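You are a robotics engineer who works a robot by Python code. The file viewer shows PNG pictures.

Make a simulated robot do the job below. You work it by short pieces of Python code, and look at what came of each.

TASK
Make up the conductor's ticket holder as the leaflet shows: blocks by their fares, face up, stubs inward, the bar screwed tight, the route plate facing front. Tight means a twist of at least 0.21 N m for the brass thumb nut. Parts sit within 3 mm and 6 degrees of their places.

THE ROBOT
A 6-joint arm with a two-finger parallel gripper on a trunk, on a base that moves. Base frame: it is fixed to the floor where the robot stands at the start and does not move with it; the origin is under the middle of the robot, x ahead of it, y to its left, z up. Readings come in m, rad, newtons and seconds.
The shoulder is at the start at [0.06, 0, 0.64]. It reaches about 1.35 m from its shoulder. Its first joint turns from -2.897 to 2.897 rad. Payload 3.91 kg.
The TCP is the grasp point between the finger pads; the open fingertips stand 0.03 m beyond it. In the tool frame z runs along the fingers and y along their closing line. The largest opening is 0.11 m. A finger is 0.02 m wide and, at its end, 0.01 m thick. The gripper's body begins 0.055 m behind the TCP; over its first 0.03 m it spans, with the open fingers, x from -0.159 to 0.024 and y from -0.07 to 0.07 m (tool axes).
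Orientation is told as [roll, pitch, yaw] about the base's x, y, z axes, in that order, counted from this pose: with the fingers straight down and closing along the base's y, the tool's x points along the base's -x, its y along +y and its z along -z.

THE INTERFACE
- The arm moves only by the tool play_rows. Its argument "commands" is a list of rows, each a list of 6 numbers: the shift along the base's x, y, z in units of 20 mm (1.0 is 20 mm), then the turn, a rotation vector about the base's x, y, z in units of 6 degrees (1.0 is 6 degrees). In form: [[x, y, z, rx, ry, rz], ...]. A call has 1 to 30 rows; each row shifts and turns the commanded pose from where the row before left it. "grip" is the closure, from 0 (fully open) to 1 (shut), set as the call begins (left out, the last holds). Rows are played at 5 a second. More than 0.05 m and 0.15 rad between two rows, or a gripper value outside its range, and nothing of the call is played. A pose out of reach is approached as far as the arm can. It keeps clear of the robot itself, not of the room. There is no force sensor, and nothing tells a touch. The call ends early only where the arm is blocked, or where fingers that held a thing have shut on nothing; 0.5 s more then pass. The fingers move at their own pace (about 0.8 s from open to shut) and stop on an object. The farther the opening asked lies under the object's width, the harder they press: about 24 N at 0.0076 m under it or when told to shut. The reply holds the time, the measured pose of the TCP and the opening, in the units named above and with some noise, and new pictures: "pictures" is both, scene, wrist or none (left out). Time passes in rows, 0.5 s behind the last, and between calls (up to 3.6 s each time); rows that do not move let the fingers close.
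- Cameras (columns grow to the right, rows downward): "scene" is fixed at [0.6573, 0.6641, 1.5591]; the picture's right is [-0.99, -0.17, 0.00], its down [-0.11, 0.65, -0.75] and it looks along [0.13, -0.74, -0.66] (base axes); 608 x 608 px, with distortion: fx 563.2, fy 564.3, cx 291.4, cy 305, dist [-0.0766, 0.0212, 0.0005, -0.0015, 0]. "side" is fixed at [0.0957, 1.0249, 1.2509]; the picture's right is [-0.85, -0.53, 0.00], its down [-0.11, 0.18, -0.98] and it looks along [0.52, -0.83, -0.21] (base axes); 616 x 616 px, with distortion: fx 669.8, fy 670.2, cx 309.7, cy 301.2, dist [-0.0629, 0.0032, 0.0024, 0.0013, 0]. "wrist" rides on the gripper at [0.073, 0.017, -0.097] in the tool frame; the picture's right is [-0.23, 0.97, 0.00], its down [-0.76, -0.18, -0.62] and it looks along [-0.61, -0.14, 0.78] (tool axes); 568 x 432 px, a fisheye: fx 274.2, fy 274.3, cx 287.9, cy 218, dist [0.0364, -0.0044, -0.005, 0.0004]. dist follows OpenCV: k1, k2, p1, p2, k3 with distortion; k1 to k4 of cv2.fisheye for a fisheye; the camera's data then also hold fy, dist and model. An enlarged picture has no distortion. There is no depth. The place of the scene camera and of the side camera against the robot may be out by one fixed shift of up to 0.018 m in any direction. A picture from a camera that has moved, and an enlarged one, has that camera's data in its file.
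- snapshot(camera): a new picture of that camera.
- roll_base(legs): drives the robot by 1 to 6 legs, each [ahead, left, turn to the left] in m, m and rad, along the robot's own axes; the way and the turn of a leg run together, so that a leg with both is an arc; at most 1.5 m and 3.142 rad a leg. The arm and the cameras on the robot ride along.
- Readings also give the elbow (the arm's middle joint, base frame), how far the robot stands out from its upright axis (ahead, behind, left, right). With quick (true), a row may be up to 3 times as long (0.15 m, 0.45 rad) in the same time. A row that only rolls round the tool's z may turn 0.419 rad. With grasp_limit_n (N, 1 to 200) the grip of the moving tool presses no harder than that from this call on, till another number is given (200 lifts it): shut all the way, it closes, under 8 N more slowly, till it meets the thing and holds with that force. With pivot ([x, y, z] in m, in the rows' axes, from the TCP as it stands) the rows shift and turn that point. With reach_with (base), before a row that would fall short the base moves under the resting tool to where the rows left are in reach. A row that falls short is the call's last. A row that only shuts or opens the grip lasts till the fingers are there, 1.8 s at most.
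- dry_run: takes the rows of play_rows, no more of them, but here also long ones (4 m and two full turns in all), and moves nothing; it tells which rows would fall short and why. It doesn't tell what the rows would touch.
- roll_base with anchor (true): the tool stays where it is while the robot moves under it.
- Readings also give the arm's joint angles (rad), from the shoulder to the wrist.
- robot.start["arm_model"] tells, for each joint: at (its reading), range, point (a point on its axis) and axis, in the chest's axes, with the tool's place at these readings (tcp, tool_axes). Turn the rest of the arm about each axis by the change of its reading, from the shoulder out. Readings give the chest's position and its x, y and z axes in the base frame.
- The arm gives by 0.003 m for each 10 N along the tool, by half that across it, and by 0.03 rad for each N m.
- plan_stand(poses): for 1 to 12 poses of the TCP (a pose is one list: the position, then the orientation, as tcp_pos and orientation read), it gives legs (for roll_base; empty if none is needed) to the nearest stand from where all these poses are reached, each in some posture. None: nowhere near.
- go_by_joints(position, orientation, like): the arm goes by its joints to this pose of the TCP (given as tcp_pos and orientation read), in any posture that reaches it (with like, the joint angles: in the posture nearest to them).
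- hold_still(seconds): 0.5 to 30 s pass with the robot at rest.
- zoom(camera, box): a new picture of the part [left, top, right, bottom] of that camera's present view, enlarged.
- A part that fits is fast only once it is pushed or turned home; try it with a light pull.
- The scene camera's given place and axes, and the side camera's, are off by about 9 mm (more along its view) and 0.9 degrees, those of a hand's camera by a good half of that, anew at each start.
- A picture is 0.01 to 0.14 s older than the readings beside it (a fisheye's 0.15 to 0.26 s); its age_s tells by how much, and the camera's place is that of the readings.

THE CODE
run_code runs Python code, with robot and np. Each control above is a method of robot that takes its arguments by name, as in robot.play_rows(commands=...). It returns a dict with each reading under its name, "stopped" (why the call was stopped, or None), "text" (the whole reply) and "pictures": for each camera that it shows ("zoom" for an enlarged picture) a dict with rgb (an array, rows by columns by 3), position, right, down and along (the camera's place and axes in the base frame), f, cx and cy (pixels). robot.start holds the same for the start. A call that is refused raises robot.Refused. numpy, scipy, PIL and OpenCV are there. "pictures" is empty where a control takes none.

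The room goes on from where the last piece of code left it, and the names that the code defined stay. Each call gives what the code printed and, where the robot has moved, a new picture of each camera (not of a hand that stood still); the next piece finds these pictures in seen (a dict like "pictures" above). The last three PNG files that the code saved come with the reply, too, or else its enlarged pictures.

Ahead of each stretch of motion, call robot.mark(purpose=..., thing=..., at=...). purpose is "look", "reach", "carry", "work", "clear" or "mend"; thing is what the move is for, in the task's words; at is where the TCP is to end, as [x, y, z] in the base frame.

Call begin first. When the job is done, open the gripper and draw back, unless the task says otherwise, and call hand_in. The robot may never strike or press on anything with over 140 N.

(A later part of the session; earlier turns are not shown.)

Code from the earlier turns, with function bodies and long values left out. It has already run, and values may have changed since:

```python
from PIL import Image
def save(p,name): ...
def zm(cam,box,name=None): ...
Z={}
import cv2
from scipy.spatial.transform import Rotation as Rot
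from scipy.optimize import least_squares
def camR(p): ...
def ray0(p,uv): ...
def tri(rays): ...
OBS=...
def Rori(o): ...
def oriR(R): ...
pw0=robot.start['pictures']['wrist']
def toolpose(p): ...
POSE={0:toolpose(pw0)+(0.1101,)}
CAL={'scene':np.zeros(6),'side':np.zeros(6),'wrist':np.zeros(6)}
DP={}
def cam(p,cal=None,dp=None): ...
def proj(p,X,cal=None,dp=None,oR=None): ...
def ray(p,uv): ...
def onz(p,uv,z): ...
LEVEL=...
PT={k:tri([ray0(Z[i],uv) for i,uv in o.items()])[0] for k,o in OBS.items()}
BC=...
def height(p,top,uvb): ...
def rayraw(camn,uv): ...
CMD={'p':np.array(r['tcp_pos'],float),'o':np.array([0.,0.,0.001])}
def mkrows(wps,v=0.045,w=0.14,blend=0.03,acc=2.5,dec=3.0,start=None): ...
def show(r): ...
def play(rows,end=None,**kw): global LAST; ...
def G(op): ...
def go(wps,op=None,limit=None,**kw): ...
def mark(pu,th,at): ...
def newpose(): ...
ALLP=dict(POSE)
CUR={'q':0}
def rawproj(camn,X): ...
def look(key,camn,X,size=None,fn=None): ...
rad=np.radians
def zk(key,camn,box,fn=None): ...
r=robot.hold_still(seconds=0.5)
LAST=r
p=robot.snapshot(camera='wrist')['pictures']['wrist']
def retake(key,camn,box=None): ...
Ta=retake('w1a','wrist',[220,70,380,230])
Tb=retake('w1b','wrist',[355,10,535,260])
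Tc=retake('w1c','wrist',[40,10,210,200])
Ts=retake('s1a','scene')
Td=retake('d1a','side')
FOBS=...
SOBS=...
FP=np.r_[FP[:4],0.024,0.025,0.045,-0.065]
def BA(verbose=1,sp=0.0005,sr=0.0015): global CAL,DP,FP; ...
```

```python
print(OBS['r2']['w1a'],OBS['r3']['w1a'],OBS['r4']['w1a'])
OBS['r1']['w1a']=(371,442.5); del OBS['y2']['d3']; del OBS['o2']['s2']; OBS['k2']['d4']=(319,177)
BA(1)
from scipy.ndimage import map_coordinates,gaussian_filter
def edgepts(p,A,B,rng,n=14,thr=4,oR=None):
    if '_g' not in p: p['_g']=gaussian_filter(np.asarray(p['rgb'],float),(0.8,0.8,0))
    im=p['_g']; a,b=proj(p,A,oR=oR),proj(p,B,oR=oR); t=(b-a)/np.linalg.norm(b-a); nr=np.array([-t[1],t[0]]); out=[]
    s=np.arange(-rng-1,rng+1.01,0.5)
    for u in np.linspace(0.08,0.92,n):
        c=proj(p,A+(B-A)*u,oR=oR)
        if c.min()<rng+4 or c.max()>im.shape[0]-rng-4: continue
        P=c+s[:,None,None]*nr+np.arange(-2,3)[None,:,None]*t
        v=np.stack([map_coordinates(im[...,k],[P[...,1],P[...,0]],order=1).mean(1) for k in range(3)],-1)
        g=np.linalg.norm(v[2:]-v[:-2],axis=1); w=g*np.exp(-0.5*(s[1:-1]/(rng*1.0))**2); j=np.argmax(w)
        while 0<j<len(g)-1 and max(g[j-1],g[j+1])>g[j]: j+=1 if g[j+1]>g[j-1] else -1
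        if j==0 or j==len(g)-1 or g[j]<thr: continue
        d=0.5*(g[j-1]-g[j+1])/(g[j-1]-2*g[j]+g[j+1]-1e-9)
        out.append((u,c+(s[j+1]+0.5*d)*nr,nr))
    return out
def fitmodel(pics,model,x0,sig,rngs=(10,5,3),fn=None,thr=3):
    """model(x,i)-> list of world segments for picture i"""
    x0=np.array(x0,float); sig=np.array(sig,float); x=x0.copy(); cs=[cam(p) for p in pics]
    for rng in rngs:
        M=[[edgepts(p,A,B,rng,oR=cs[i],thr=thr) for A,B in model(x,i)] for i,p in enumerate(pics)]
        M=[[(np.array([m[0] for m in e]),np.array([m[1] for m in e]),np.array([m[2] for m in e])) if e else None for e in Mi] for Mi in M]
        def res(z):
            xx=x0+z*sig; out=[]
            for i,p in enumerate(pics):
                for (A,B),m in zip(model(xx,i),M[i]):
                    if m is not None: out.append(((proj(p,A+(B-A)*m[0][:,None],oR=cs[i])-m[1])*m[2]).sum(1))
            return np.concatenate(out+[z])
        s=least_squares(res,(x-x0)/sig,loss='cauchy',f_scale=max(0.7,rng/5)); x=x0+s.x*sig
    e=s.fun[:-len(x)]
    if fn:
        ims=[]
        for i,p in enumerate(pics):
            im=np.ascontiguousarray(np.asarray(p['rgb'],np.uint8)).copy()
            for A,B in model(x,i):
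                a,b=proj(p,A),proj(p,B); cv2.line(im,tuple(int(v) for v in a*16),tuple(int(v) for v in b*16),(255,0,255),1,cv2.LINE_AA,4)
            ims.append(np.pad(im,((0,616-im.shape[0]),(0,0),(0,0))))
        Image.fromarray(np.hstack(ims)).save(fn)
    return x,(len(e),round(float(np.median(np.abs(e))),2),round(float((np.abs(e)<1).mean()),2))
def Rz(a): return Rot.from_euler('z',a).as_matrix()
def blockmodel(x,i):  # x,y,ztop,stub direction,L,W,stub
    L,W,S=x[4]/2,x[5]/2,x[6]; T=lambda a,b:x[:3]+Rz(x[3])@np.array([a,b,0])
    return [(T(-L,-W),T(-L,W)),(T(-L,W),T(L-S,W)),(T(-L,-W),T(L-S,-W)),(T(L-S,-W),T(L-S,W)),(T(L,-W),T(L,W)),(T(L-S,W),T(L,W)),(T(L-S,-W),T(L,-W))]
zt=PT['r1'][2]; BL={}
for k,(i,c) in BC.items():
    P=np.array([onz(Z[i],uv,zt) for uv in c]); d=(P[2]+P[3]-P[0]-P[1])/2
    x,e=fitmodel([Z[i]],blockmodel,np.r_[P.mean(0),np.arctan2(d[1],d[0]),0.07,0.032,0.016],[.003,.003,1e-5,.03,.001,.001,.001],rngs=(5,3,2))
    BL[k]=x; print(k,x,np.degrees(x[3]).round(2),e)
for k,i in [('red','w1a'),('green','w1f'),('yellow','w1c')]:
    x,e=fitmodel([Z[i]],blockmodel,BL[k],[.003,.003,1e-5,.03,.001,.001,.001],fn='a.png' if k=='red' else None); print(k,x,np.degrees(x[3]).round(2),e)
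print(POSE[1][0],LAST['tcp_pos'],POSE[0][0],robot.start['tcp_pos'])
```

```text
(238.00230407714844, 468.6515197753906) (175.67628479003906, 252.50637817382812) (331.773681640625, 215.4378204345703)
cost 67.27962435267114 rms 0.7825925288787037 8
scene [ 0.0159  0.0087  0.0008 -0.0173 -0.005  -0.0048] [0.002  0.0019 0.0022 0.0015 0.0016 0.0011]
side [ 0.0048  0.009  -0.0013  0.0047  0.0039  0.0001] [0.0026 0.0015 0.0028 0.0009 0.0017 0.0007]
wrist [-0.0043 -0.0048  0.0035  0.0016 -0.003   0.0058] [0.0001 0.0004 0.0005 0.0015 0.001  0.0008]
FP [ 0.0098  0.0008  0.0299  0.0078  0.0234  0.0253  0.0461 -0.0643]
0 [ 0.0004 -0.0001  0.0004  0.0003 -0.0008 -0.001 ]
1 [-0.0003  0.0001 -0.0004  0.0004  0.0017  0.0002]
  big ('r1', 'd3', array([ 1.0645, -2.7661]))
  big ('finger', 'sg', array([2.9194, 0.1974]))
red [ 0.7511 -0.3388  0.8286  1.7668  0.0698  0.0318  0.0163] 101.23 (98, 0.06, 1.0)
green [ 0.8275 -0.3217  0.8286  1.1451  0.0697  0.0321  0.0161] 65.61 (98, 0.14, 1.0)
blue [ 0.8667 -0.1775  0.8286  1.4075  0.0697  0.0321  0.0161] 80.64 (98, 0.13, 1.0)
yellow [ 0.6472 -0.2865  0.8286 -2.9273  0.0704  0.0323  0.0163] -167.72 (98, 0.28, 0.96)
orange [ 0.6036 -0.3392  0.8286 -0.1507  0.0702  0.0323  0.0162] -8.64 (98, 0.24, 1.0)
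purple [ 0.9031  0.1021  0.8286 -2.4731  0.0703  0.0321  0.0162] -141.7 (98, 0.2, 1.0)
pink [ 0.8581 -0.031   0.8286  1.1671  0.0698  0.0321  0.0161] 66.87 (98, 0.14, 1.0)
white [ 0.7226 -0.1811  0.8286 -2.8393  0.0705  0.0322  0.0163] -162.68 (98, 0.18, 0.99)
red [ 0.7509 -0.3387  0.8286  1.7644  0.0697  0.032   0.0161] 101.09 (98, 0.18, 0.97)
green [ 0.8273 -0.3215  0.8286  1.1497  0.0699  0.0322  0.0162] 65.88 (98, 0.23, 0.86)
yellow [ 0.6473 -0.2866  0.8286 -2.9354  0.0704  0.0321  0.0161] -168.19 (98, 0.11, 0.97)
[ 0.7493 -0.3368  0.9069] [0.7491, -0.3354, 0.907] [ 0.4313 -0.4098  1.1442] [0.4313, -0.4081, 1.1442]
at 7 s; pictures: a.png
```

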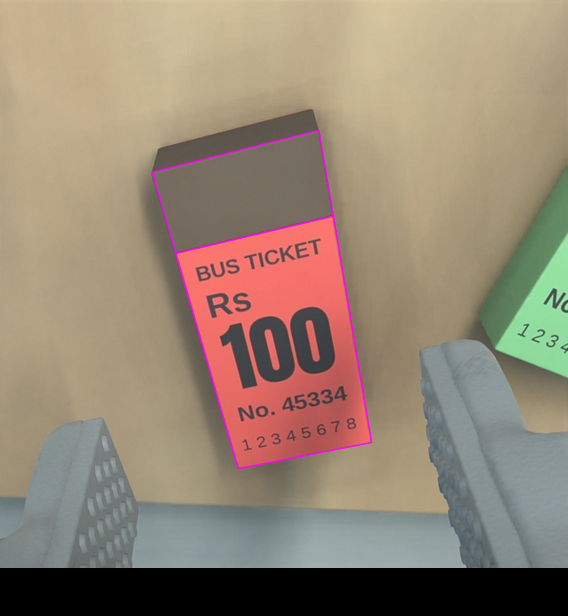

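```python
zh=PT['hRL'][2]
def holdermodel(x,i):  # cx,cy,z,yaw, inner, outer, halfwidth, pitch, label inner, label outer, label halfwidth
    T=lambda a,b:x[:3]+Rz(x[3])@np.array([a,b,0]); E=[]
    for s in (1,-1):
        for j in (-1.5,-.5,.5,1.5):
            y=j*x[7]
            for a,b,w in ((x[4],x[5],x[6]),(x[8],x[9],x[10])):
                c=[T(s*a,y-w),T(s*b,y-w),T(s*b,y+w),T(s*a,y+w)]
                E+=[(c[k],c[(k+1)%4]) for k in range(4)]
    return E
c=(PT['studL_base']+PT['studR_base'])/2
for uv in [(497,299),(559,308),(540,411),(480,399)]: print(Rz(rad(5))@(onz(Z['s6'],uv,zh)-c))
HX,e=fitmodel([Z['s4'],Z['s5'],Z['s6']],holdermodel,np.r_[c[:2],zh,rad(-5),0.002,0.074,0.017,0.05,0.077,0.095,0.018],[.002,.002,1e-5,.02]+[.001]*7,rngs=(6,3,2),fn='a.png')
print(HX,np.degrees(HX[3]),e,c)
print('block bottom',height(Z['d1'],PT['p2'],(35,340)),height(Z['d3'],PT['o2'],(536,302)))
P=onz(Z['d4'],(455,359),zh);print('pocket floor',height(Z['d4'],P,(454,377)))
P=onz(Z['s6'],(239,246),zh);print('pocket floor',height(Z['s6'],P,(238,262)))
```

```text
[-0.0752  0.0573 -0.    ]
[-0.0924  0.0559 -0.    ]
[-0.093   0.0923 -0.    ]
[-0.0767  0.0926 -0.    ]
[ 0.6988 -0.001   0.8237 -0.0874  0.0018  0.074   0.0177  0.0502  0.0768  0.0929  0.0181] -5.006489929135008 (1822, 0.29, 0.97) [ 0.6984 -0.0003  0.8237]
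block bottom 0.8114794427380106 0.8114608664431131
pocket floor 0.8179604330449914
pocket floor 0.8166873192918576
at 7 s; pictures: a.png
```

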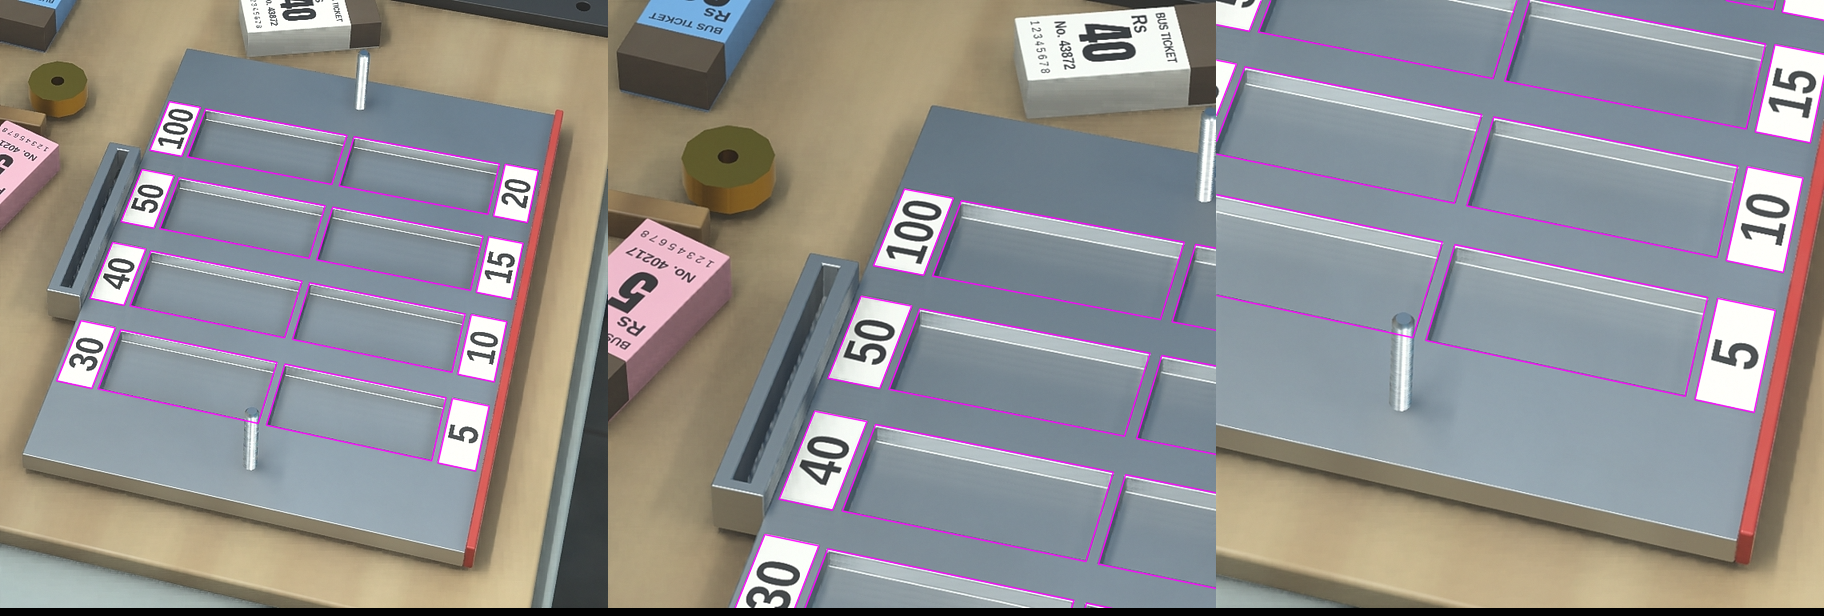

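```python
def here():
    p=robot.snapshot(camera='wrist')['pictures']['wrist']; t,R=toolpose(p); o=oriR(R)
    o[2]+=2*np.pi*np.round((CMD['o'][2]-o[2])/(2*np.pi)); return t,o
def settle(s=0.5):
    global LAST
    LAST=robot.hold_still(seconds=s); newpose(); t,o=here(); OFF['p'],OFF['o']=CMD['p']-t,CMD['o']-o
    print('at',t,o,'open',LAST['opening'],'off mm',np.round(OFF['p']*1000,1),OFF['o'],'read-cam',np.round((np.array(LAST['tcp_pos'])-t)*1000,1)); return t,o
OFF={}
t,o=here(); OFF['p'],OFF['o']=CMD['p']-t,CMD['o']-o; print(OFF)
def W(p,o):
    o=np.array(o if np.ndim(o) else [0,0,o],float); return (np.array(p,float)+OFF['p'],o+OFF['o'])
def grip(op,limit=None):
    k={'grip':G(op)}
    if limit is not None: k['grasp_limit_n']=limit
    return play([[0.]*6],**k)
ZG=0.8286-0.009+0.03
g=np.array([0.7512,-0.3388,ZG]); yw=1.7655-np.pi
mark('reach','Rs 100 ticket block',g)
go([W(g,yw)],v=0.03); grip(0.0); settle()
look('sx','scene',g-[0,0,0.02],fn='a.png'); look('dx','side',g-[0,0,0.02],fn='b.png'); zk('w2a','wrist',[205,95,405,295],'c.png');
```

```text
{'p': array([-0.    ,  0.0009, -0.0019]), 'o': array([ 0.002 , -0.0018, -0.0037])}
t 8.5 tcp [ 0.7509 -0.3372  0.8497] err mm [-0.3  0.7  2. ] ori [-0.003, 0.001, -1.377] cmd [ 0.002  -0.0018 -1.3798] open 0.0499 j7 0.922 stopped None
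t 9.2 tcp [ 0.7505 -0.3373  0.8494] err mm [-0.7  0.6  1.7] ori [-0.003, 0.003, -1.377] cmd [ 0.002  -0.0018 -1.3798] open 0.0313 j7 0.92 stopped None
at [ 0.7502 -0.3387  0.849 ] [-0.004   0.0028 -1.3751] open 0.0313 off mm [ 1.   0.8 -1.3] [ 0.006  -0.0046 -0.0047] read-cam [0.3 1.5 0.5]
at 10 s; pictures: scene, wrist, side, a.png, b.png, c.png
```

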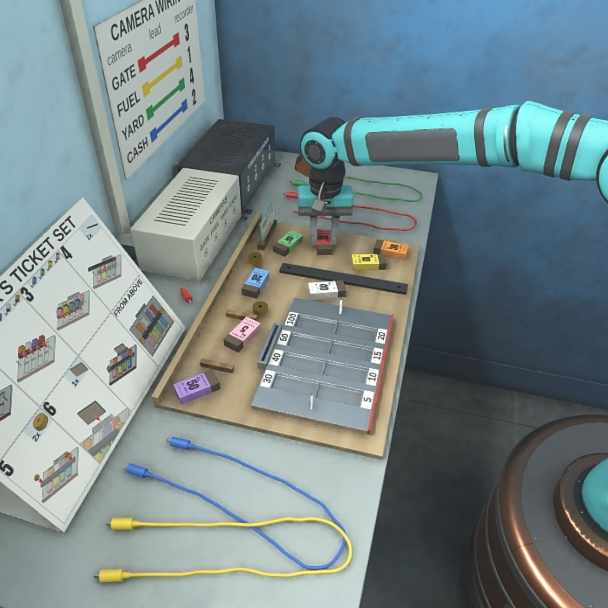

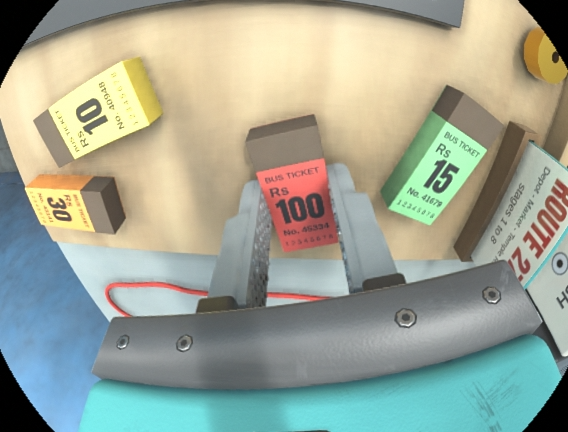

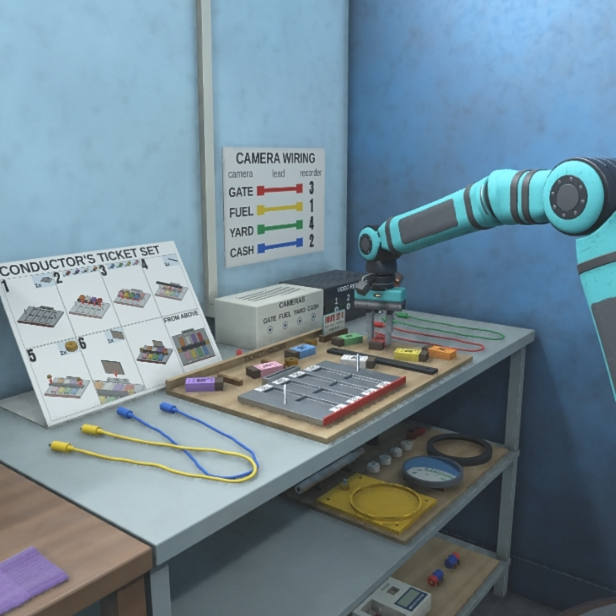

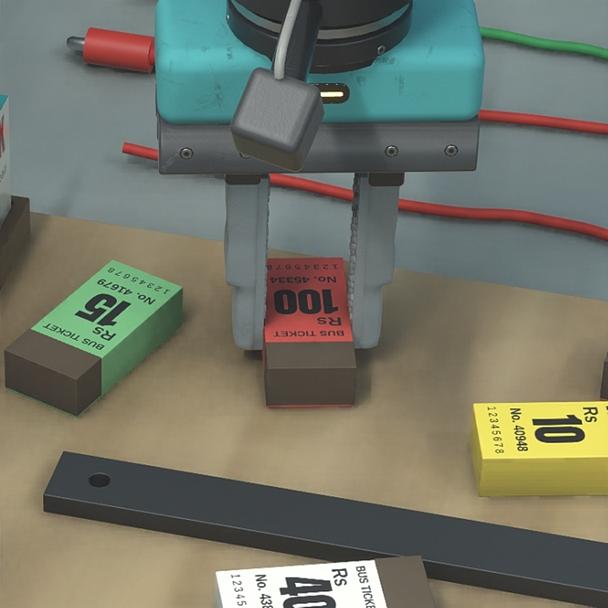

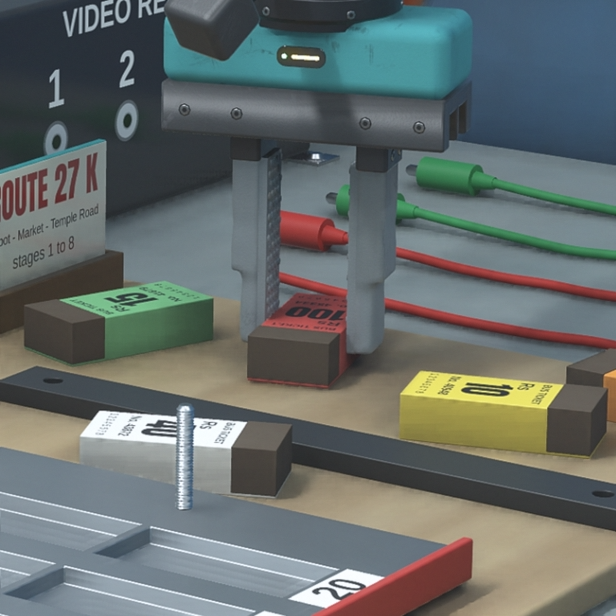

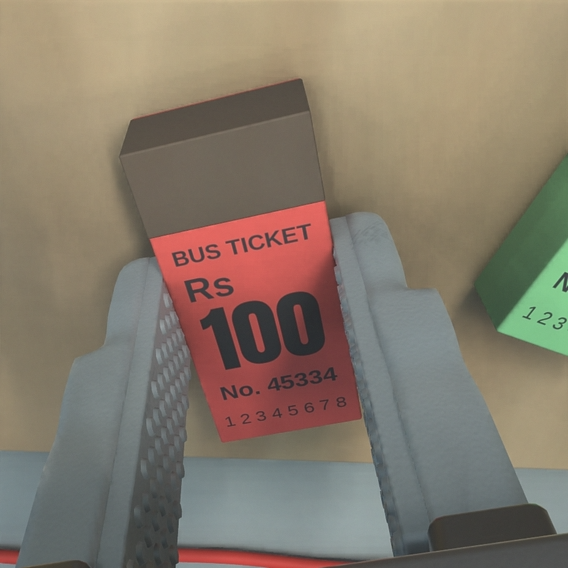

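```python
def Hp(a,b,z=0): return HX[:3]+Rz(HX[3])@np.array([a,b,z])
POCK={'red':(0.038,-0.075),'purple':(0.038,-0.025),'white':(0.038,0.025),'orange':(0.038,0.075),'blue':(-0.038,-0.075),'green':(-0.038,-0.025),'yellow':(-0.038,0.025),'pink':(-0.038,0.075)}
FARE={'red':100,'purple':50,'white':40,'orange':30,'blue':20,'green':15,'yellow':10,'pink':5}
NAME={k:'Rs %d ticket block'%v for k,v in FARE.items()}
OFF['o']=np.array([0,0,-0.002]); OFF['p']=np.array([0.0005,0.0008,-0.0016])
h=Hp(*POCK['red']); h[2]=0.872
mark('carry',NAME['red'],h-[0,0,0.016])
go([W([g[0],g[1],0.92],yw+0.05),W([h[0],h[1],0.925],HX[3]-0.05),W(h,HX[3])],blend=0.035); settle(); q2=CUR['q']
look('s2a','scene',h-[0,0,0.0],fn='a.png'); look('d2a','side',h-[0,0,-0.005],fn='b.png'); zk('w2a','wrist',[160,60,440,300],'c.png');
```

```text
t 12.8 tcp [ 0.7293 -0.0767  0.8721] err mm [-1.3  1.5  1.7] ori [0.001, 0.006, -0.094] cmd [ 0.      0.     -0.0894] open 0.0313 j7 -0.021 stopped None
at [ 0.7288 -0.0773  0.8704] [ 0.003   0.0046 -0.0931] open 0.0313 off mm [ 1.8 -0.9 -0. ] [-0.003  -0.0046  0.0037] read-cam [0.6 0.4 1.6]
at 13 s; pictures: scene, wrist, side, a.png, b.png, c.png
```

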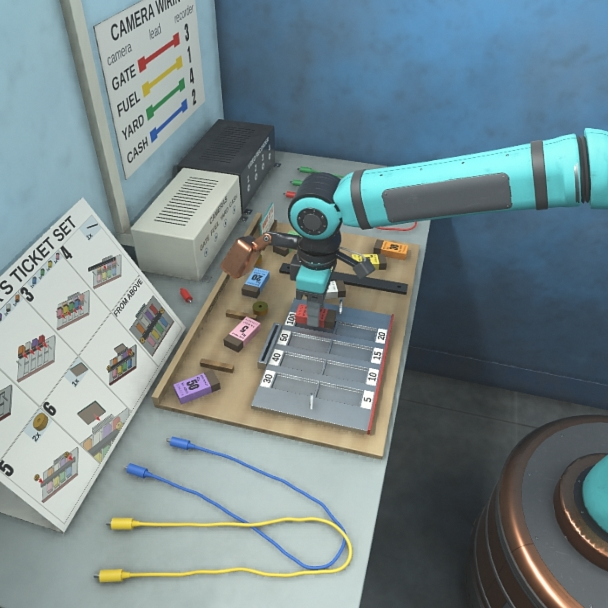

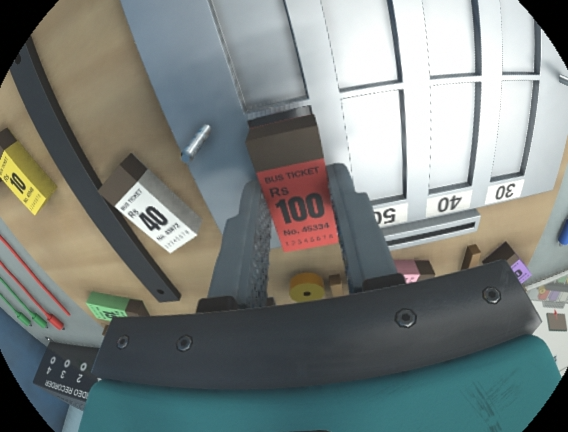

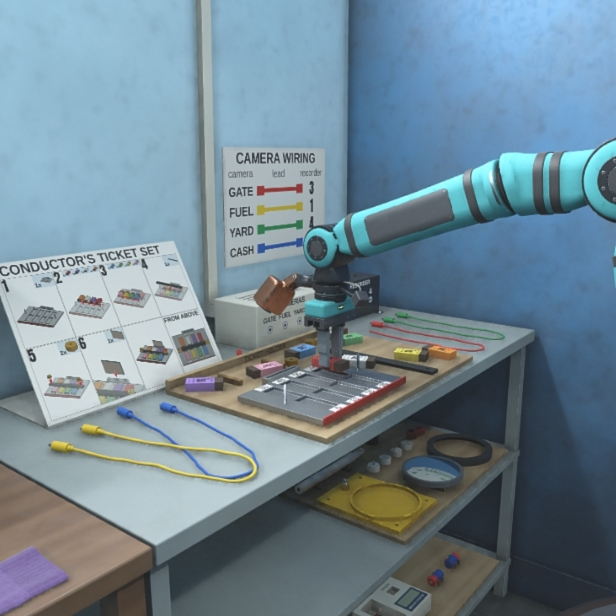

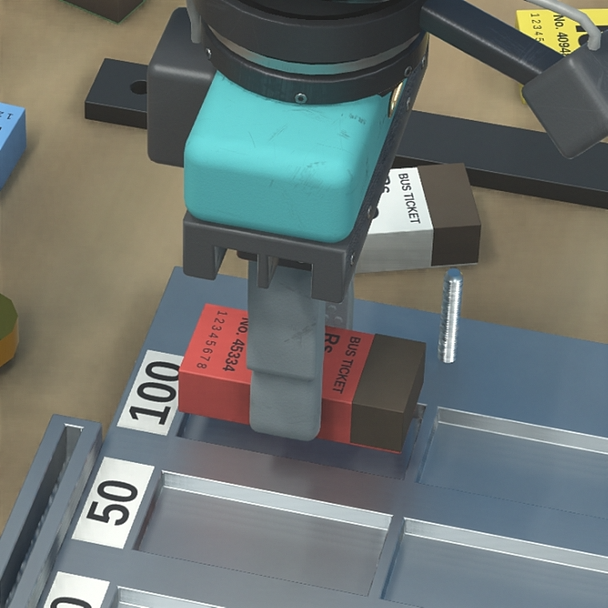

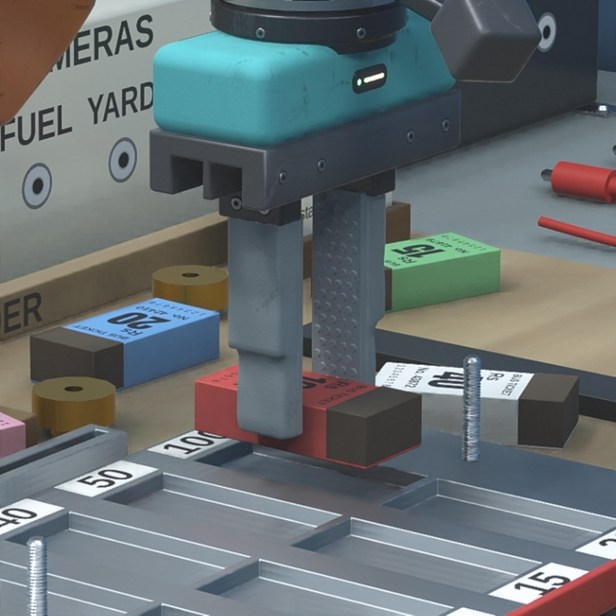

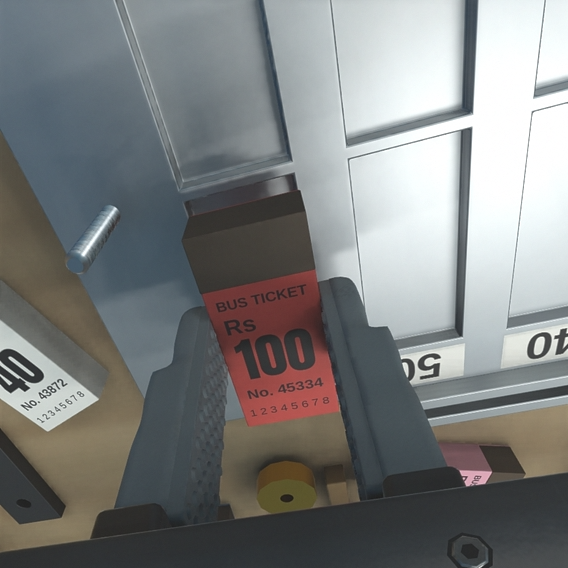

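```python
def corner(p,C,A,B,rng=7):
    L=[]
    for E in (A,B):
        e=edgepts(p,C,E,rng,n=16,thr=3)
        if len(e)<8: return None
        P=np.array([m[1] for m in e],np.float32); vx,vy,x0,y0=cv2.fitLine(P,cv2.DIST_HUBER,0.4,0.01,0.01).ravel()
        if np.median(np.abs((P-[x0,y0])@[-vy,vx]))>0.4: return None
        L.append([-vy,vx,-vy*x0+vx*y0])
    L=np.array(L,float); return tuple(np.linalg.solve(L[:,:2],L[:,2]))
POSE[q2]=ALLP[q2]
zk('w2b','wrist',[415,150,535,270],'a.png'); zk('w2c','wrist',[90,115,230,255],'b.png')
OBS['nutB']['w2a']=(287,498);OBS['hole1']['w2a']=(23,503)
OBS['pk50a']={'w2a':(472,126),'s5':(520,437)}; OBS['pk50b']={'w2a':(463,337),'s5':(283,389)}; OBS['pk15a']={'w2a':(473,113),'s5':(532,438)}
OBS['lb50']={'w2a':(463,375),'s5':(220,377)}; OBS['lb40']={'w2a':(501,369),'s5':(207,411)}
LEVEL[1]+=['pk50a','pk50b','pk15a','lb50','lb40']
SOBS+=[('d2a',2,(283,176)),('d2a',1,(321,165)),('d2a',-1,(410,136)),('d2a',-2,(446,125))]
x=BL['white']; T=lambda a,b:x[:3]+Rz(x[3])@np.array([a,b,0])
for n,(a,b) in enumerate([(-.035,-.016),(-.035,.016),(.019,.016),(.019,-.016)]):
    o={i:corner(Z[i],T(a,b),T(a,-b),T(-0.008,b),rng=(4 if i[0]=='s' else 9)) for i in ['s7','w2c']}; print(o)
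    if all(v is not None for v in o.values()): OBS['wh%d'%n]=o; LEVEL[0].append('wh%d'%n)
BA(1)
for k in ['studL_top','studL_base','studR_top','studR_base','hole1','hole2','r1']: print(k,PT[k])
```

```text
{'s7': (np.float64(210.81150853079228), np.float64(319.10910079991396)), 'w2c': (np.float64(463.6542082557288), np.float64(464.1039566352349))}
{'s7': (np.float64(197.64329027573154), np.float64(256.39765773461784)), 'w2c': (np.float64(370.2047645813949), np.float64(523.0905418680971))}
{'s7': (np.float64(357.1284244441448), np.float64(244.8130970978871)), 'w2c': None}
{'s7': (np.float64(373.6618142919069), np.float64(306.99159261458357)), 'w2c': None}
cost 81.20198371583406 rms 0.7577308171015459 16
scene [ 0.0161  0.0092  0.0009 -0.0175 -0.0047 -0.0057] [0.0017 0.0017 0.0017 0.0014 0.0014 0.001 ]
side [ 0.0059  0.0089 -0.0018  0.0042  0.0034 -0.0004] [0.0021 0.0014 0.0021 0.0009 0.0014 0.0006]
wrist [-0.0043 -0.0046  0.0035  0.0025 -0.0029  0.0051] [0.0001 0.0004 0.0005 0.0014 0.0009 0.0008]
FP [ 0.0098  0.0008  0.0299  0.0078  0.0232  0.0253  0.0461 -0.0643]
0 [ 0.     -0.0002  0.      0.0006 -0.0011 -0.0009]
1 [-0.0008  0.0002 -0.0011  0.0001  0.002   0.0004]
3 [ 0.0008  0.      0.001  -0.0011  0.0008  0.001 ]
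  big ('r1', 'd3', array([ 1.0063, -2.7919]))
  big ('finger', 'sg', array([3.0309, 0.1228]))
studL_top [0.7079 0.1143 0.8587]
studL_base [0.7078 0.1149 0.8233]
studR_top [ 0.6879 -0.1156  0.8587]
studR_base [ 0.6875 -0.115   0.8233]
hole1 [ 0.8098 -0.2394  0.8181]
hole2 [ 0.5801 -0.2193  0.8181]
r1 [ 0.7729 -0.3696  0.8279]
at 13 s; pictures: a.png, b.png
```

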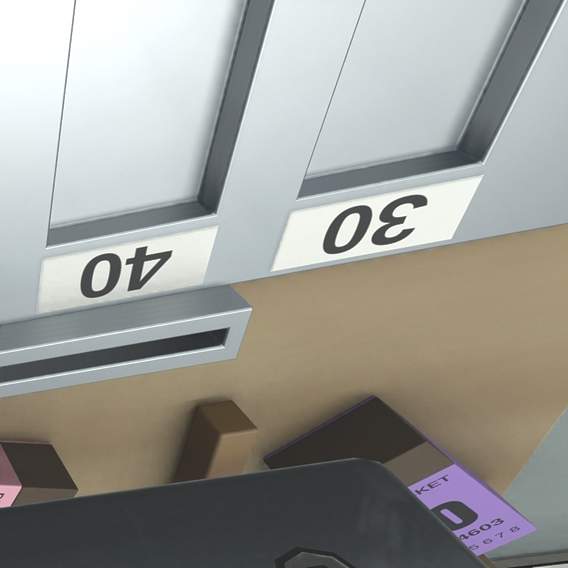

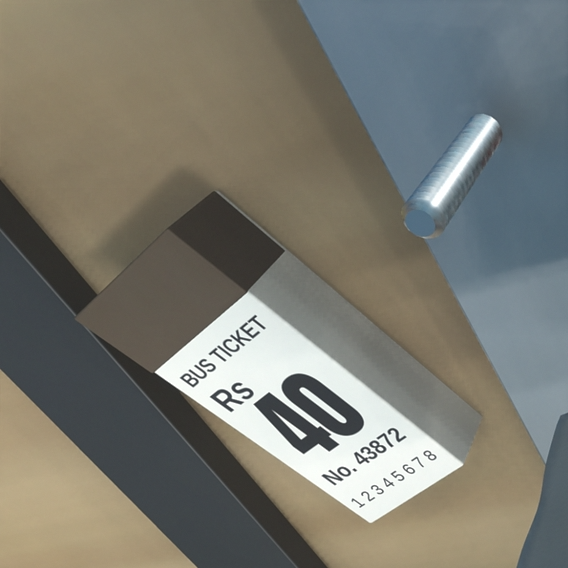

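```python
OBS['studR_top']['w2c']=(420,221)
OBS['studR_top']['s2']=(126,498); OBS['studR_top']['d5']=(287,112); OBS['studL_top']={'s6':(187,317),'d4':(331,293)}
OBS['lb30a']={'w2b':(484,175),'s4':(96,388)};OBS['lb30b']={'w2b':(452,239),'s3':(566,479),'d4':(145,325)};OBS['lb30c']={'w2b':(271,271),'s5':(157,534)}
OBS['lb40']['w2b']=(37,315)
OBS['slotFL']={'w2b':(252,308),'s5':(157,493),'d4':(227,263)};OBS['slotRL']={'w2b':(236,358),'s5':(104,485),'d4':(191,256)}
LEVEL[1]+=['lb30a','lb30b','lb30c']; LEVEL.append(['slotFL','slotRL'])
BA(1,sp=0.001)
def refit():
    global HX,zt,zh
    zt=PT['r1'][2]; zh=PT['hRL'][2]; HX[2]=zh
    HX,e=fitmodel([Z['s4'],Z['s5'],Z['s6']],holdermodel,HX,[.002,.002,1e-6,.02]+[.001]*7,rngs=(4,3,2)); print('holder',HX,np.degrees(HX[3]),e)
    for k,(i,c) in BC.items():
        BL[k][2]=zt; BL[k],e=fitmodel([Z[i]],blockmodel,BL[k],[.003,.003,1e-6,.03,.001,.001,.001],rngs=(4,3,2)); print(k,BL[k],e)
refit()
print(PT['slotFL'],PT['slotRL'],PT['studR_top'],PT['studL_top'])
hx,e=fitmodel([Z['w2a'],Z['w2b']],holdermodel,HX,[.002,.002,1e-6,.02]+[.001]*7,rngs=(6,3,2),fn='a.png'); print('holder by wrist',hx,e)
def heldmodel(x,i):  # x,y,ztop,stub direction,pitch,roll
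    L,W_,S=0.035,0.016,0.016; R=Rz(x[3])@Rot.from_euler('yx',x[4:6]).as_matrix(); T=lambda a,b:x[:3]+R@np.array([a,b,0])
    return [(T(-L,-W_),T(-L,W_*0.8)),(T(0.012,W_),T(L-S,W_)),(T(0.012,-W_),T(L-S,-W_)),(T(L-S,-W_),T(L-S,W_)),(T(L,-W_),T(L,W_)),(T(L-S,W_),T(L,W_)),(T(L-S,-W_),T(L,-W_)),(T(-L,W_),T(-0.014,W_))]
t,R,_=POSE[q2]; t=t+DP[q2][:3]
x,e=fitmodel([Z['w2a']],heldmodel,np.r_[t-[0,0,0.021],HX[3]+np.pi,0,0],[.003,.003,.003,.02,.02,.003],rngs=(8,4,2),fn='b.png'); print('held by wrist',x,e,'tool',t)
x2,e=fitmodel([Z['s2a'],Z['d2a']],heldmodel,x,[.003,.003,.003,.02,.02,.003],rngs=(4,3,2),fn='c.png'); print('held by fixed',x2,e)
print('pocket',Hp(*POCK['red']),HX[3]+np.pi)
```

```text
cost 88.41333452073434 rms 0.7827433266296662 8
scene [ 0.0146  0.0092  0.0012 -0.0175 -0.0034 -0.0058] [0.0019 0.0017 0.0026 0.0014 0.0015 0.0011]
side [ 0.0046  0.0084 -0.0016  0.0038  0.0043 -0.0004] [0.0023 0.0015 0.0033 0.0009 0.0015 0.0007]
wrist [-0.0043 -0.0046  0.0035  0.0031 -0.0029  0.005 ] [0.0001 0.0004 0.0006 0.0014 0.001  0.0008]
FP [ 0.0098  0.0008  0.0299  0.0079  0.0232  0.0253  0.0461 -0.0643]
0 [ 0.0001 -0.0003  0.0001  0.0011 -0.0013 -0.0008]
1 [-0.0009  0.0003 -0.0011  0.0001  0.0024  0.0001]
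3 [ 0.001  -0.      0.0011 -0.0015  0.0011  0.0006]
  big ('r1', 'd3', array([ 0.919 , -2.8599]))
  big ('lb30a', 's4', array([-3.0617, -0.204 ]))
  big ('finger', 'sg', array([3.1833, 0.0987]))
holder [ 0.6982 -0.0006  0.8235 -0.0873  0.0018  0.0739  0.0173  0.0501  0.0767  0.0928  0.0181] -5.00352855555194 (1822, 0.16, 0.92)
red [ 0.7504 -0.3386  0.828   1.7664  0.0698  0.0318  0.0163] (98, 0.05, 1.0)
green [ 0.8268 -0.3212  0.828   1.1452  0.0697  0.0321  0.0161] (98, 0.16, 1.0)
blue [ 0.866  -0.1771  0.828   1.4072  0.0697  0.032   0.0161] (98, 0.15, 1.0)
yellow [ 0.6466 -0.2864  0.828  -2.926   0.0705  0.0323  0.0163] (98, 0.3, 0.96)
orange [ 0.6029 -0.3392  0.828  -0.1495  0.0702  0.0323  0.0162] (98, 0.22, 1.0)
purple [ 0.9025  0.1025  0.828  -2.4726  0.0703  0.0321  0.0162] (98, 0.22, 1.0)
pink [ 0.8575 -0.0307  0.828   1.167   0.0698  0.0321  0.0161] (98, 0.15, 1.0)
white [ 0.722  -0.1809  0.828  -2.8381  0.0705  0.0322  0.0163] (98, 0.19, 0.99)
[0.7973 0.0406 0.8311] [0.8127 0.0396 0.831 ] [ 0.688  -0.1154  0.8593] [0.7084 0.114  0.8593]
holder by wrist [ 0.698  -0.0005  0.8235 -0.0859  0.0017  0.0735  0.0171  0.0501  0.0768  0.0927  0.018 ] (427, 0.27, 0.86)
held by wrist [ 0.7293 -0.0772  0.8519  3.0505 -0.0156 -0.0005] (112, 0.19, 1.0) tool [ 0.7298 -0.0773  0.8715]
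held by fixed [ 0.7298 -0.0769  0.8517  3.0499 -0.0082  0.0012] (211, 0.34, 0.91)
pocket [ 0.7295 -0.0787  0.8235] 3.0542646060778558
at 13 s; pictures: a.png, b.png, c.png
```

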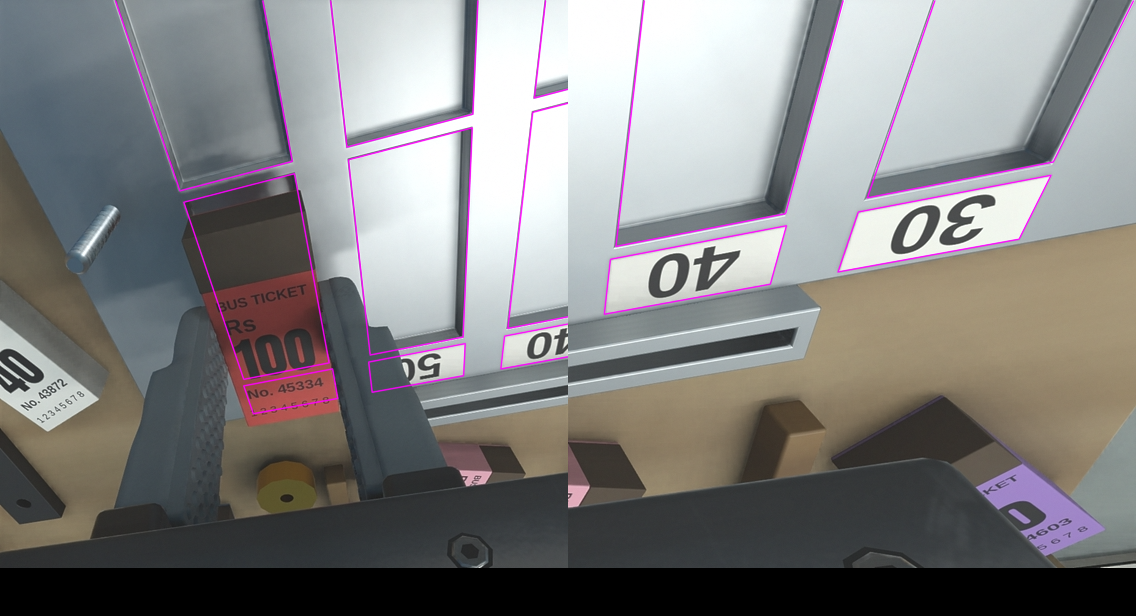

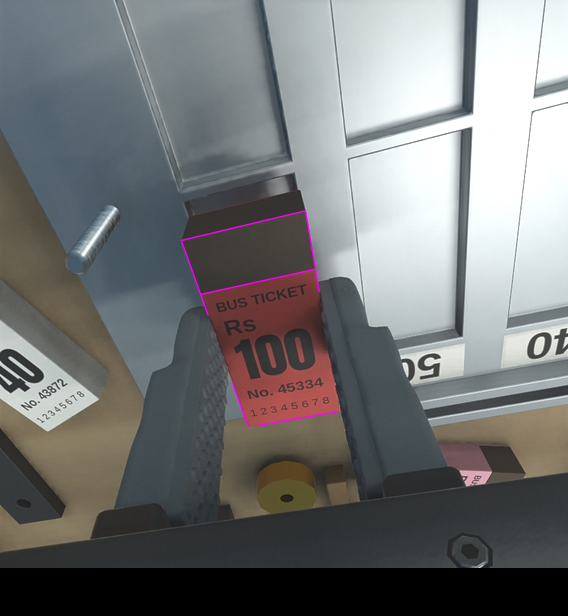

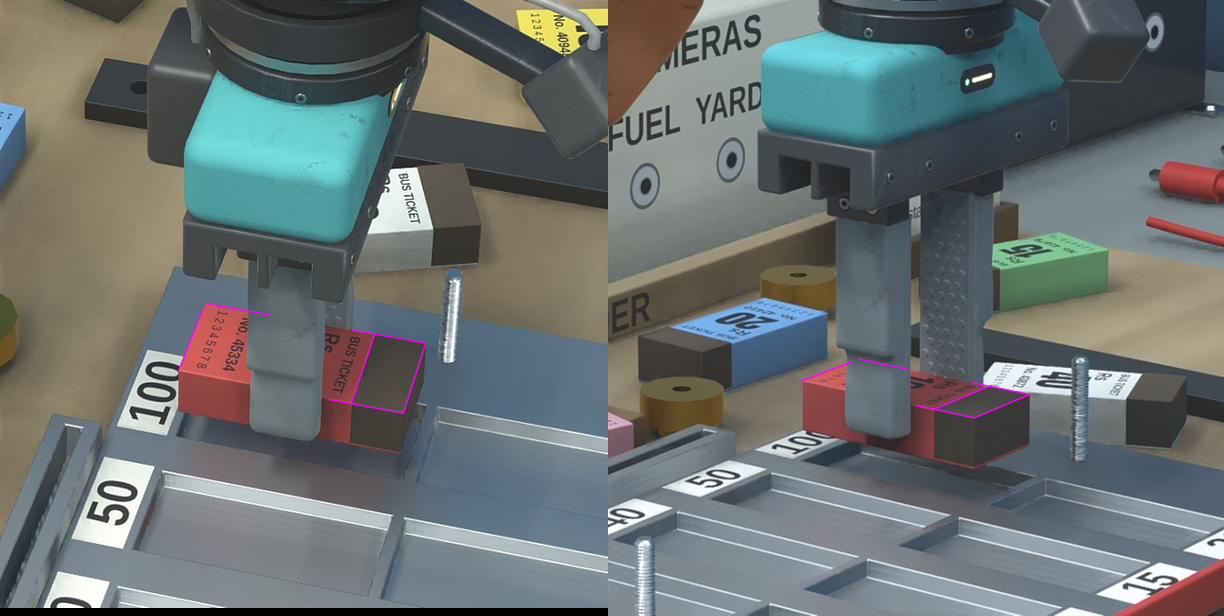

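```python
def rel(d,dy=0.,do=(0,0)): return (CMD['p']+np.array(d,float),CMD['o']+np.array([do[0],do[1],dy]))
def measure_held(k,fn=None):
    t,R,_=ALLP[CUR['q']]; t=np.array(LAST['tcp_pos']); sd=HX[3]+(np.pi if POCK[k][0]>0 else 0)
    look('sx','scene',t-[0,0,0.02]); look('dx','side',t-[0,0,0.02])
    x,e=fitmodel([Z['sx'],Z['dx']],heldmodel if POCK[k][0]>0 else heldmodel2,np.r_[t-[0,0,0.0205],sd,0,0],[.003,.003,.003,.02,.02,.003],rngs=(7,4,2),fn=fn)
    d=Hp(*POCK[k])-x[:3]; print(k,'held',x,e,'need mm',np.round(d[:2]*1000,2),'yaw',round(sd-x[3],4),'top over rim mm',round(-d[2]*1000,1),'tcp-block',np.round((t-x[:3])*1000,1)); return x,d,sd-x[3]
def heldmodel2(x,i):
    L,W_,S=0.035,-0.016,0.016; R=Rz(x[3])@Rot.from_euler('yx',x[4:6]).as_matrix(); T=lambda a,b:x[:3]+R@np.array([a,b,0])
    return [(T(-L,-W_),T(-L,W_)),(T(L-S,-W_),T(L-S,W_*0.3)),(T(L,-W_),T(L,W_)),(T(L-S,W_),T(L,W_)),(T(L-S,-W_),T(L,-W_)),(T(-L,W_),T(-0.014,W_)),(T(-L,-W_),T(-0.016,-W_))]
go([rel([0,-0.0017,-0.009],0.005)],v=0.01); settle(); measure_held('red','a.png');
```

```text
t 14.3 tcp [ 0.7308 -0.079   0.8639] err mm [0.2 0.9 2.5] ori [0.003, 0.005, -0.087] cmd [ 0.      0.     -0.0844] open 0.0313 j7 -0.031 stopped None
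at [ 0.7304 -0.0784  0.8626] [ 0.0026  0.005  -0.0844] open 0.0313 off mm [ 0.2 -1.5 -1.2] [-0.0026 -0.005   0.    ] read-cam [ 0.2 -0.9  0.9]
red held [ 0.7302 -0.0786  0.8425  3.0586 -0.009   0.0008] (215, 0.37, 0.92) need mm [-0.63 -0.02] yaw -0.0043 top over rim mm 19.1 tcp-block [ 0.4 -0.7 21. ]
at 15 s; pictures: scene, wrist, side, a.png
```

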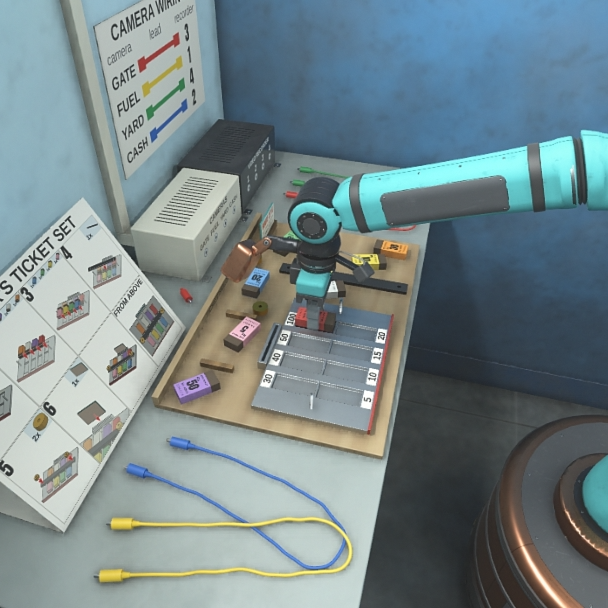

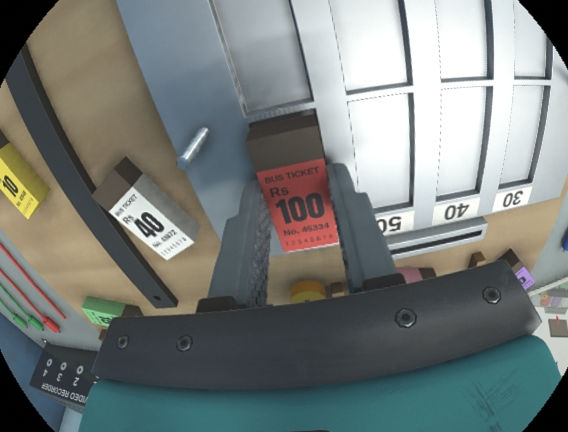

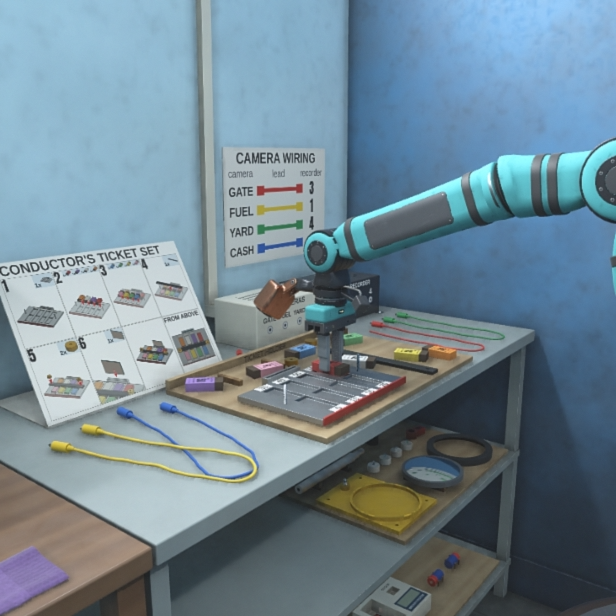

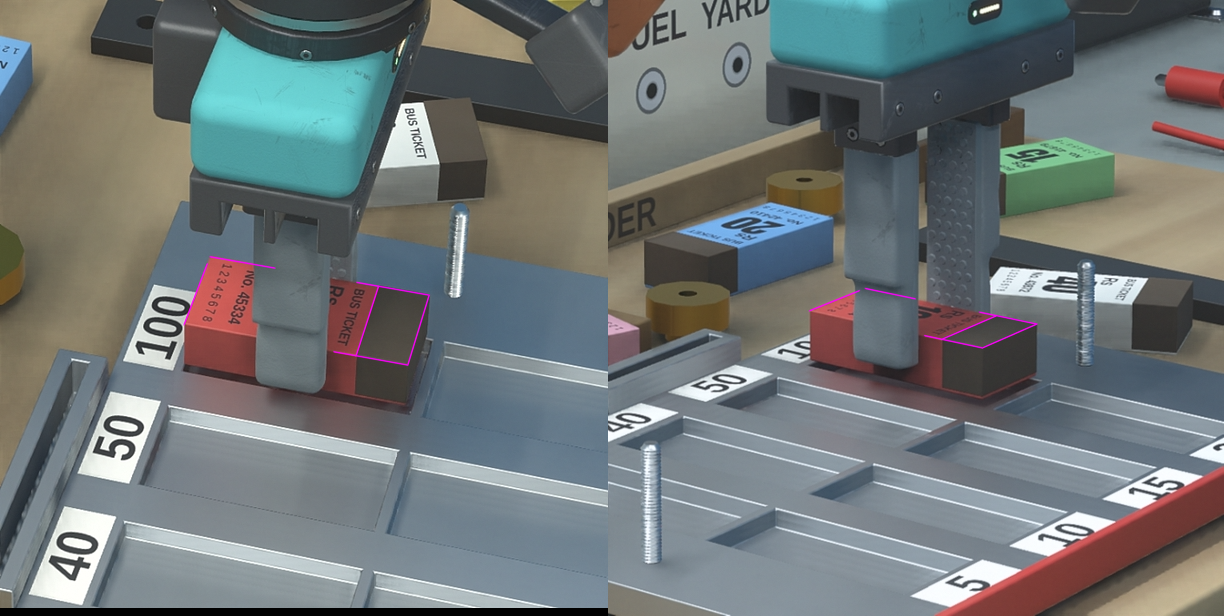

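```python
go([rel([-0.0005,0,-0.002],-0.002),rel([-0.0006,0,-0.0085],-0.002)],v=0.008,blend=0.001); settle(); measure_held('red','a.png'); print(CMD)
```

```text
t 15.8 tcp [ 0.7309 -0.0778  0.856 ] err mm [0.9 2.1 3.1] ori [0.003, 0.004, -0.087] cmd [ 0.      0.     -0.0864] open 0.0313 j7 -0.033 stopped None
at [ 0.7283 -0.0782  0.8567] [-0.0001  0.0002 -0.0861] open 0.0313 off mm [ 1.7 -1.6 -3.8] [ 0.0001 -0.0002 -0.0003] read-cam [ 2.4  0.7 -0.7]
red held [ 0.7296 -0.0787  0.835   3.0583 -0.0062  0.0056] (214, 0.41, 0.86) need mm [-0.02  0.03] yaw -0.0041 top over rim mm 11.6 tcp-block [ 1.1  1.2 21. ]
{'p': array([ 0.73  , -0.0799,  0.8529]), 'o': array([ 0.    ,  0.    , -0.0864])}
at 16 s; pictures: scene, wrist, side, a.png
```

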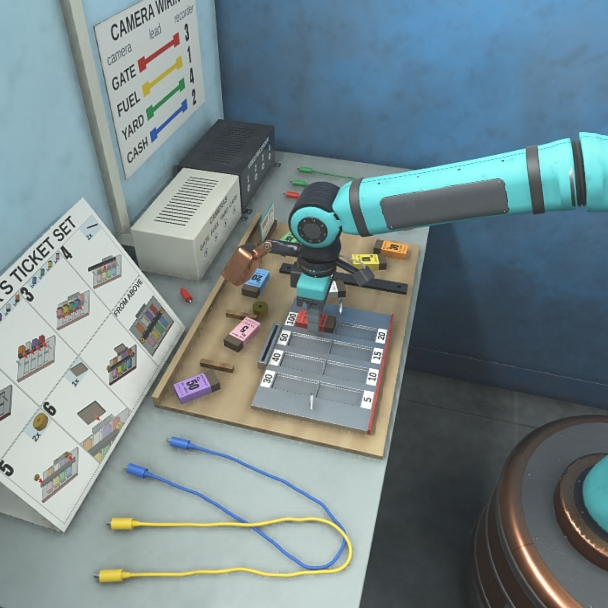

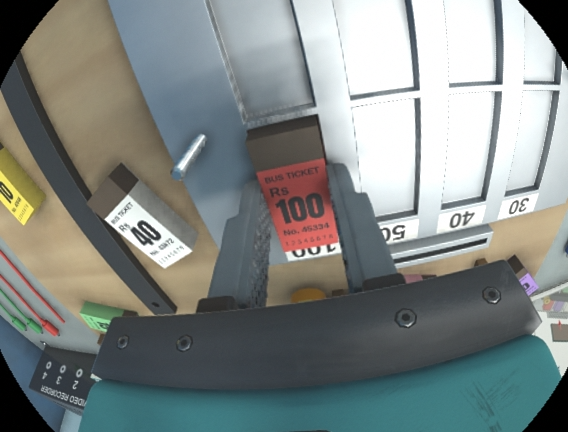

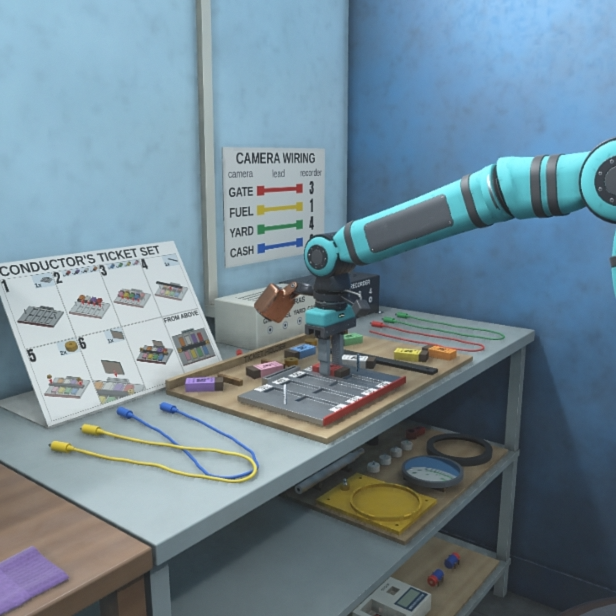

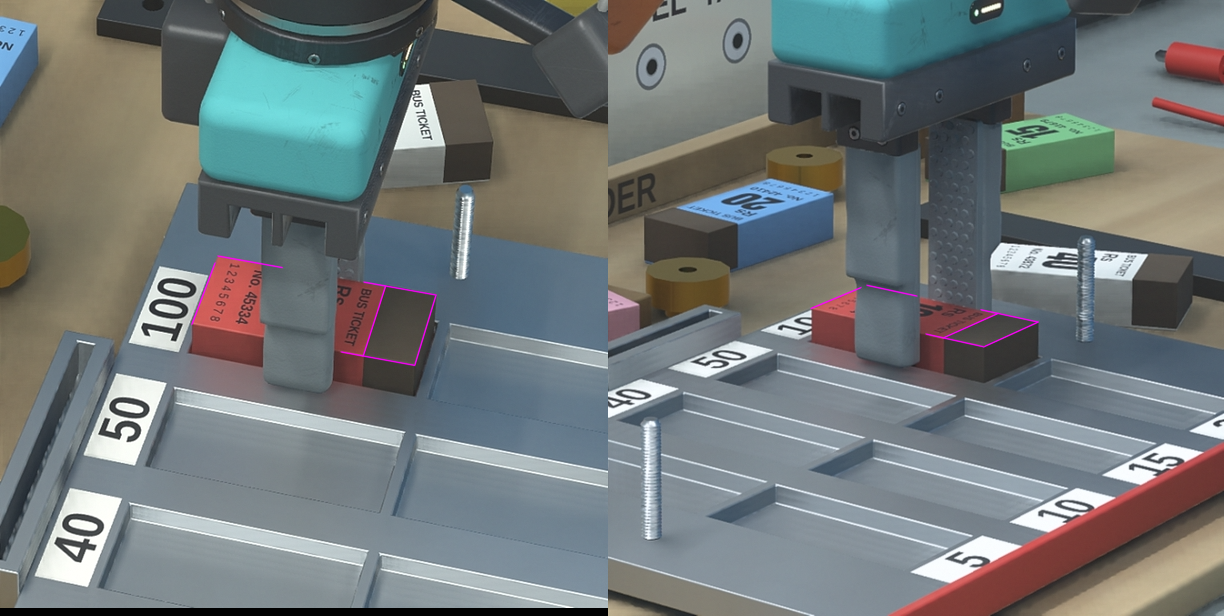

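```python
t=np.array(LAST['tcp_pos']); c=t+Rz(HX[3])@np.array([0.125,0,0.09])
look('sc','scene',c,fn='a.png'); look('dc','side',c,fn='b.png'); TC=t.copy()
Z['sL']=zk('sL','scene',[90,270,190,390]); Z['dL']=zk('dL','side',[120,300,225,405]); Z['sL2']=zk('sL2','scene',[20,390,130,510]); Z['dL2']=zk('dL2','side',[30,320,140,430])
LP=[]
for a,ua,b,ub in [('sL',(418,206),'dL',(513,246)),('sL',(318,355),'dL',(352,293)),('sL2',(125,153),'dL2',(231,138)),('sL2',(108,439),'dL2',(109,313)),('sL',(162,215),'dL',(246,100))]:
    X,e=tri([ray(Z[a],ua),ray(Z[b],ub)]); LP.append(X); print(X,e)
LP=np.array(LP); ln=np.linalg.svd(LP-LP.mean(0))[2][2]; ln*=-np.sign(ln[0]); lc=LP.mean(0); print(ln,lc,(LP-lc)@ln)
```

```text
[ 1.0045 -0.027   0.857 ] [np.float64(0.05759021420634399), np.float64(0.057590214206651044)]
[1.0123 0.0502 0.857 ] [np.float64(0.05246206383428644), np.float64(0.052462063834468504)]
[1.0683 0.2738 0.9142] [np.float64(0.17979680225470984), np.float64(0.1797968022546419)]
[1.0512 0.3373 0.875 ] [np.float64(0.1869166670891263), np.float64(0.1869166670891863)]
[1.0498 0.0592 0.9239] [np.float64(0.26931472445175525), np.float64(0.26931472445151694)]
[-0.8697  0.0899  0.4852] [1.0372 0.1387 0.8854] [-0.0003 -0.0001 -0.0009  0.0006  0.0006]
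at 16 s; pictures: a.png, b.png
```

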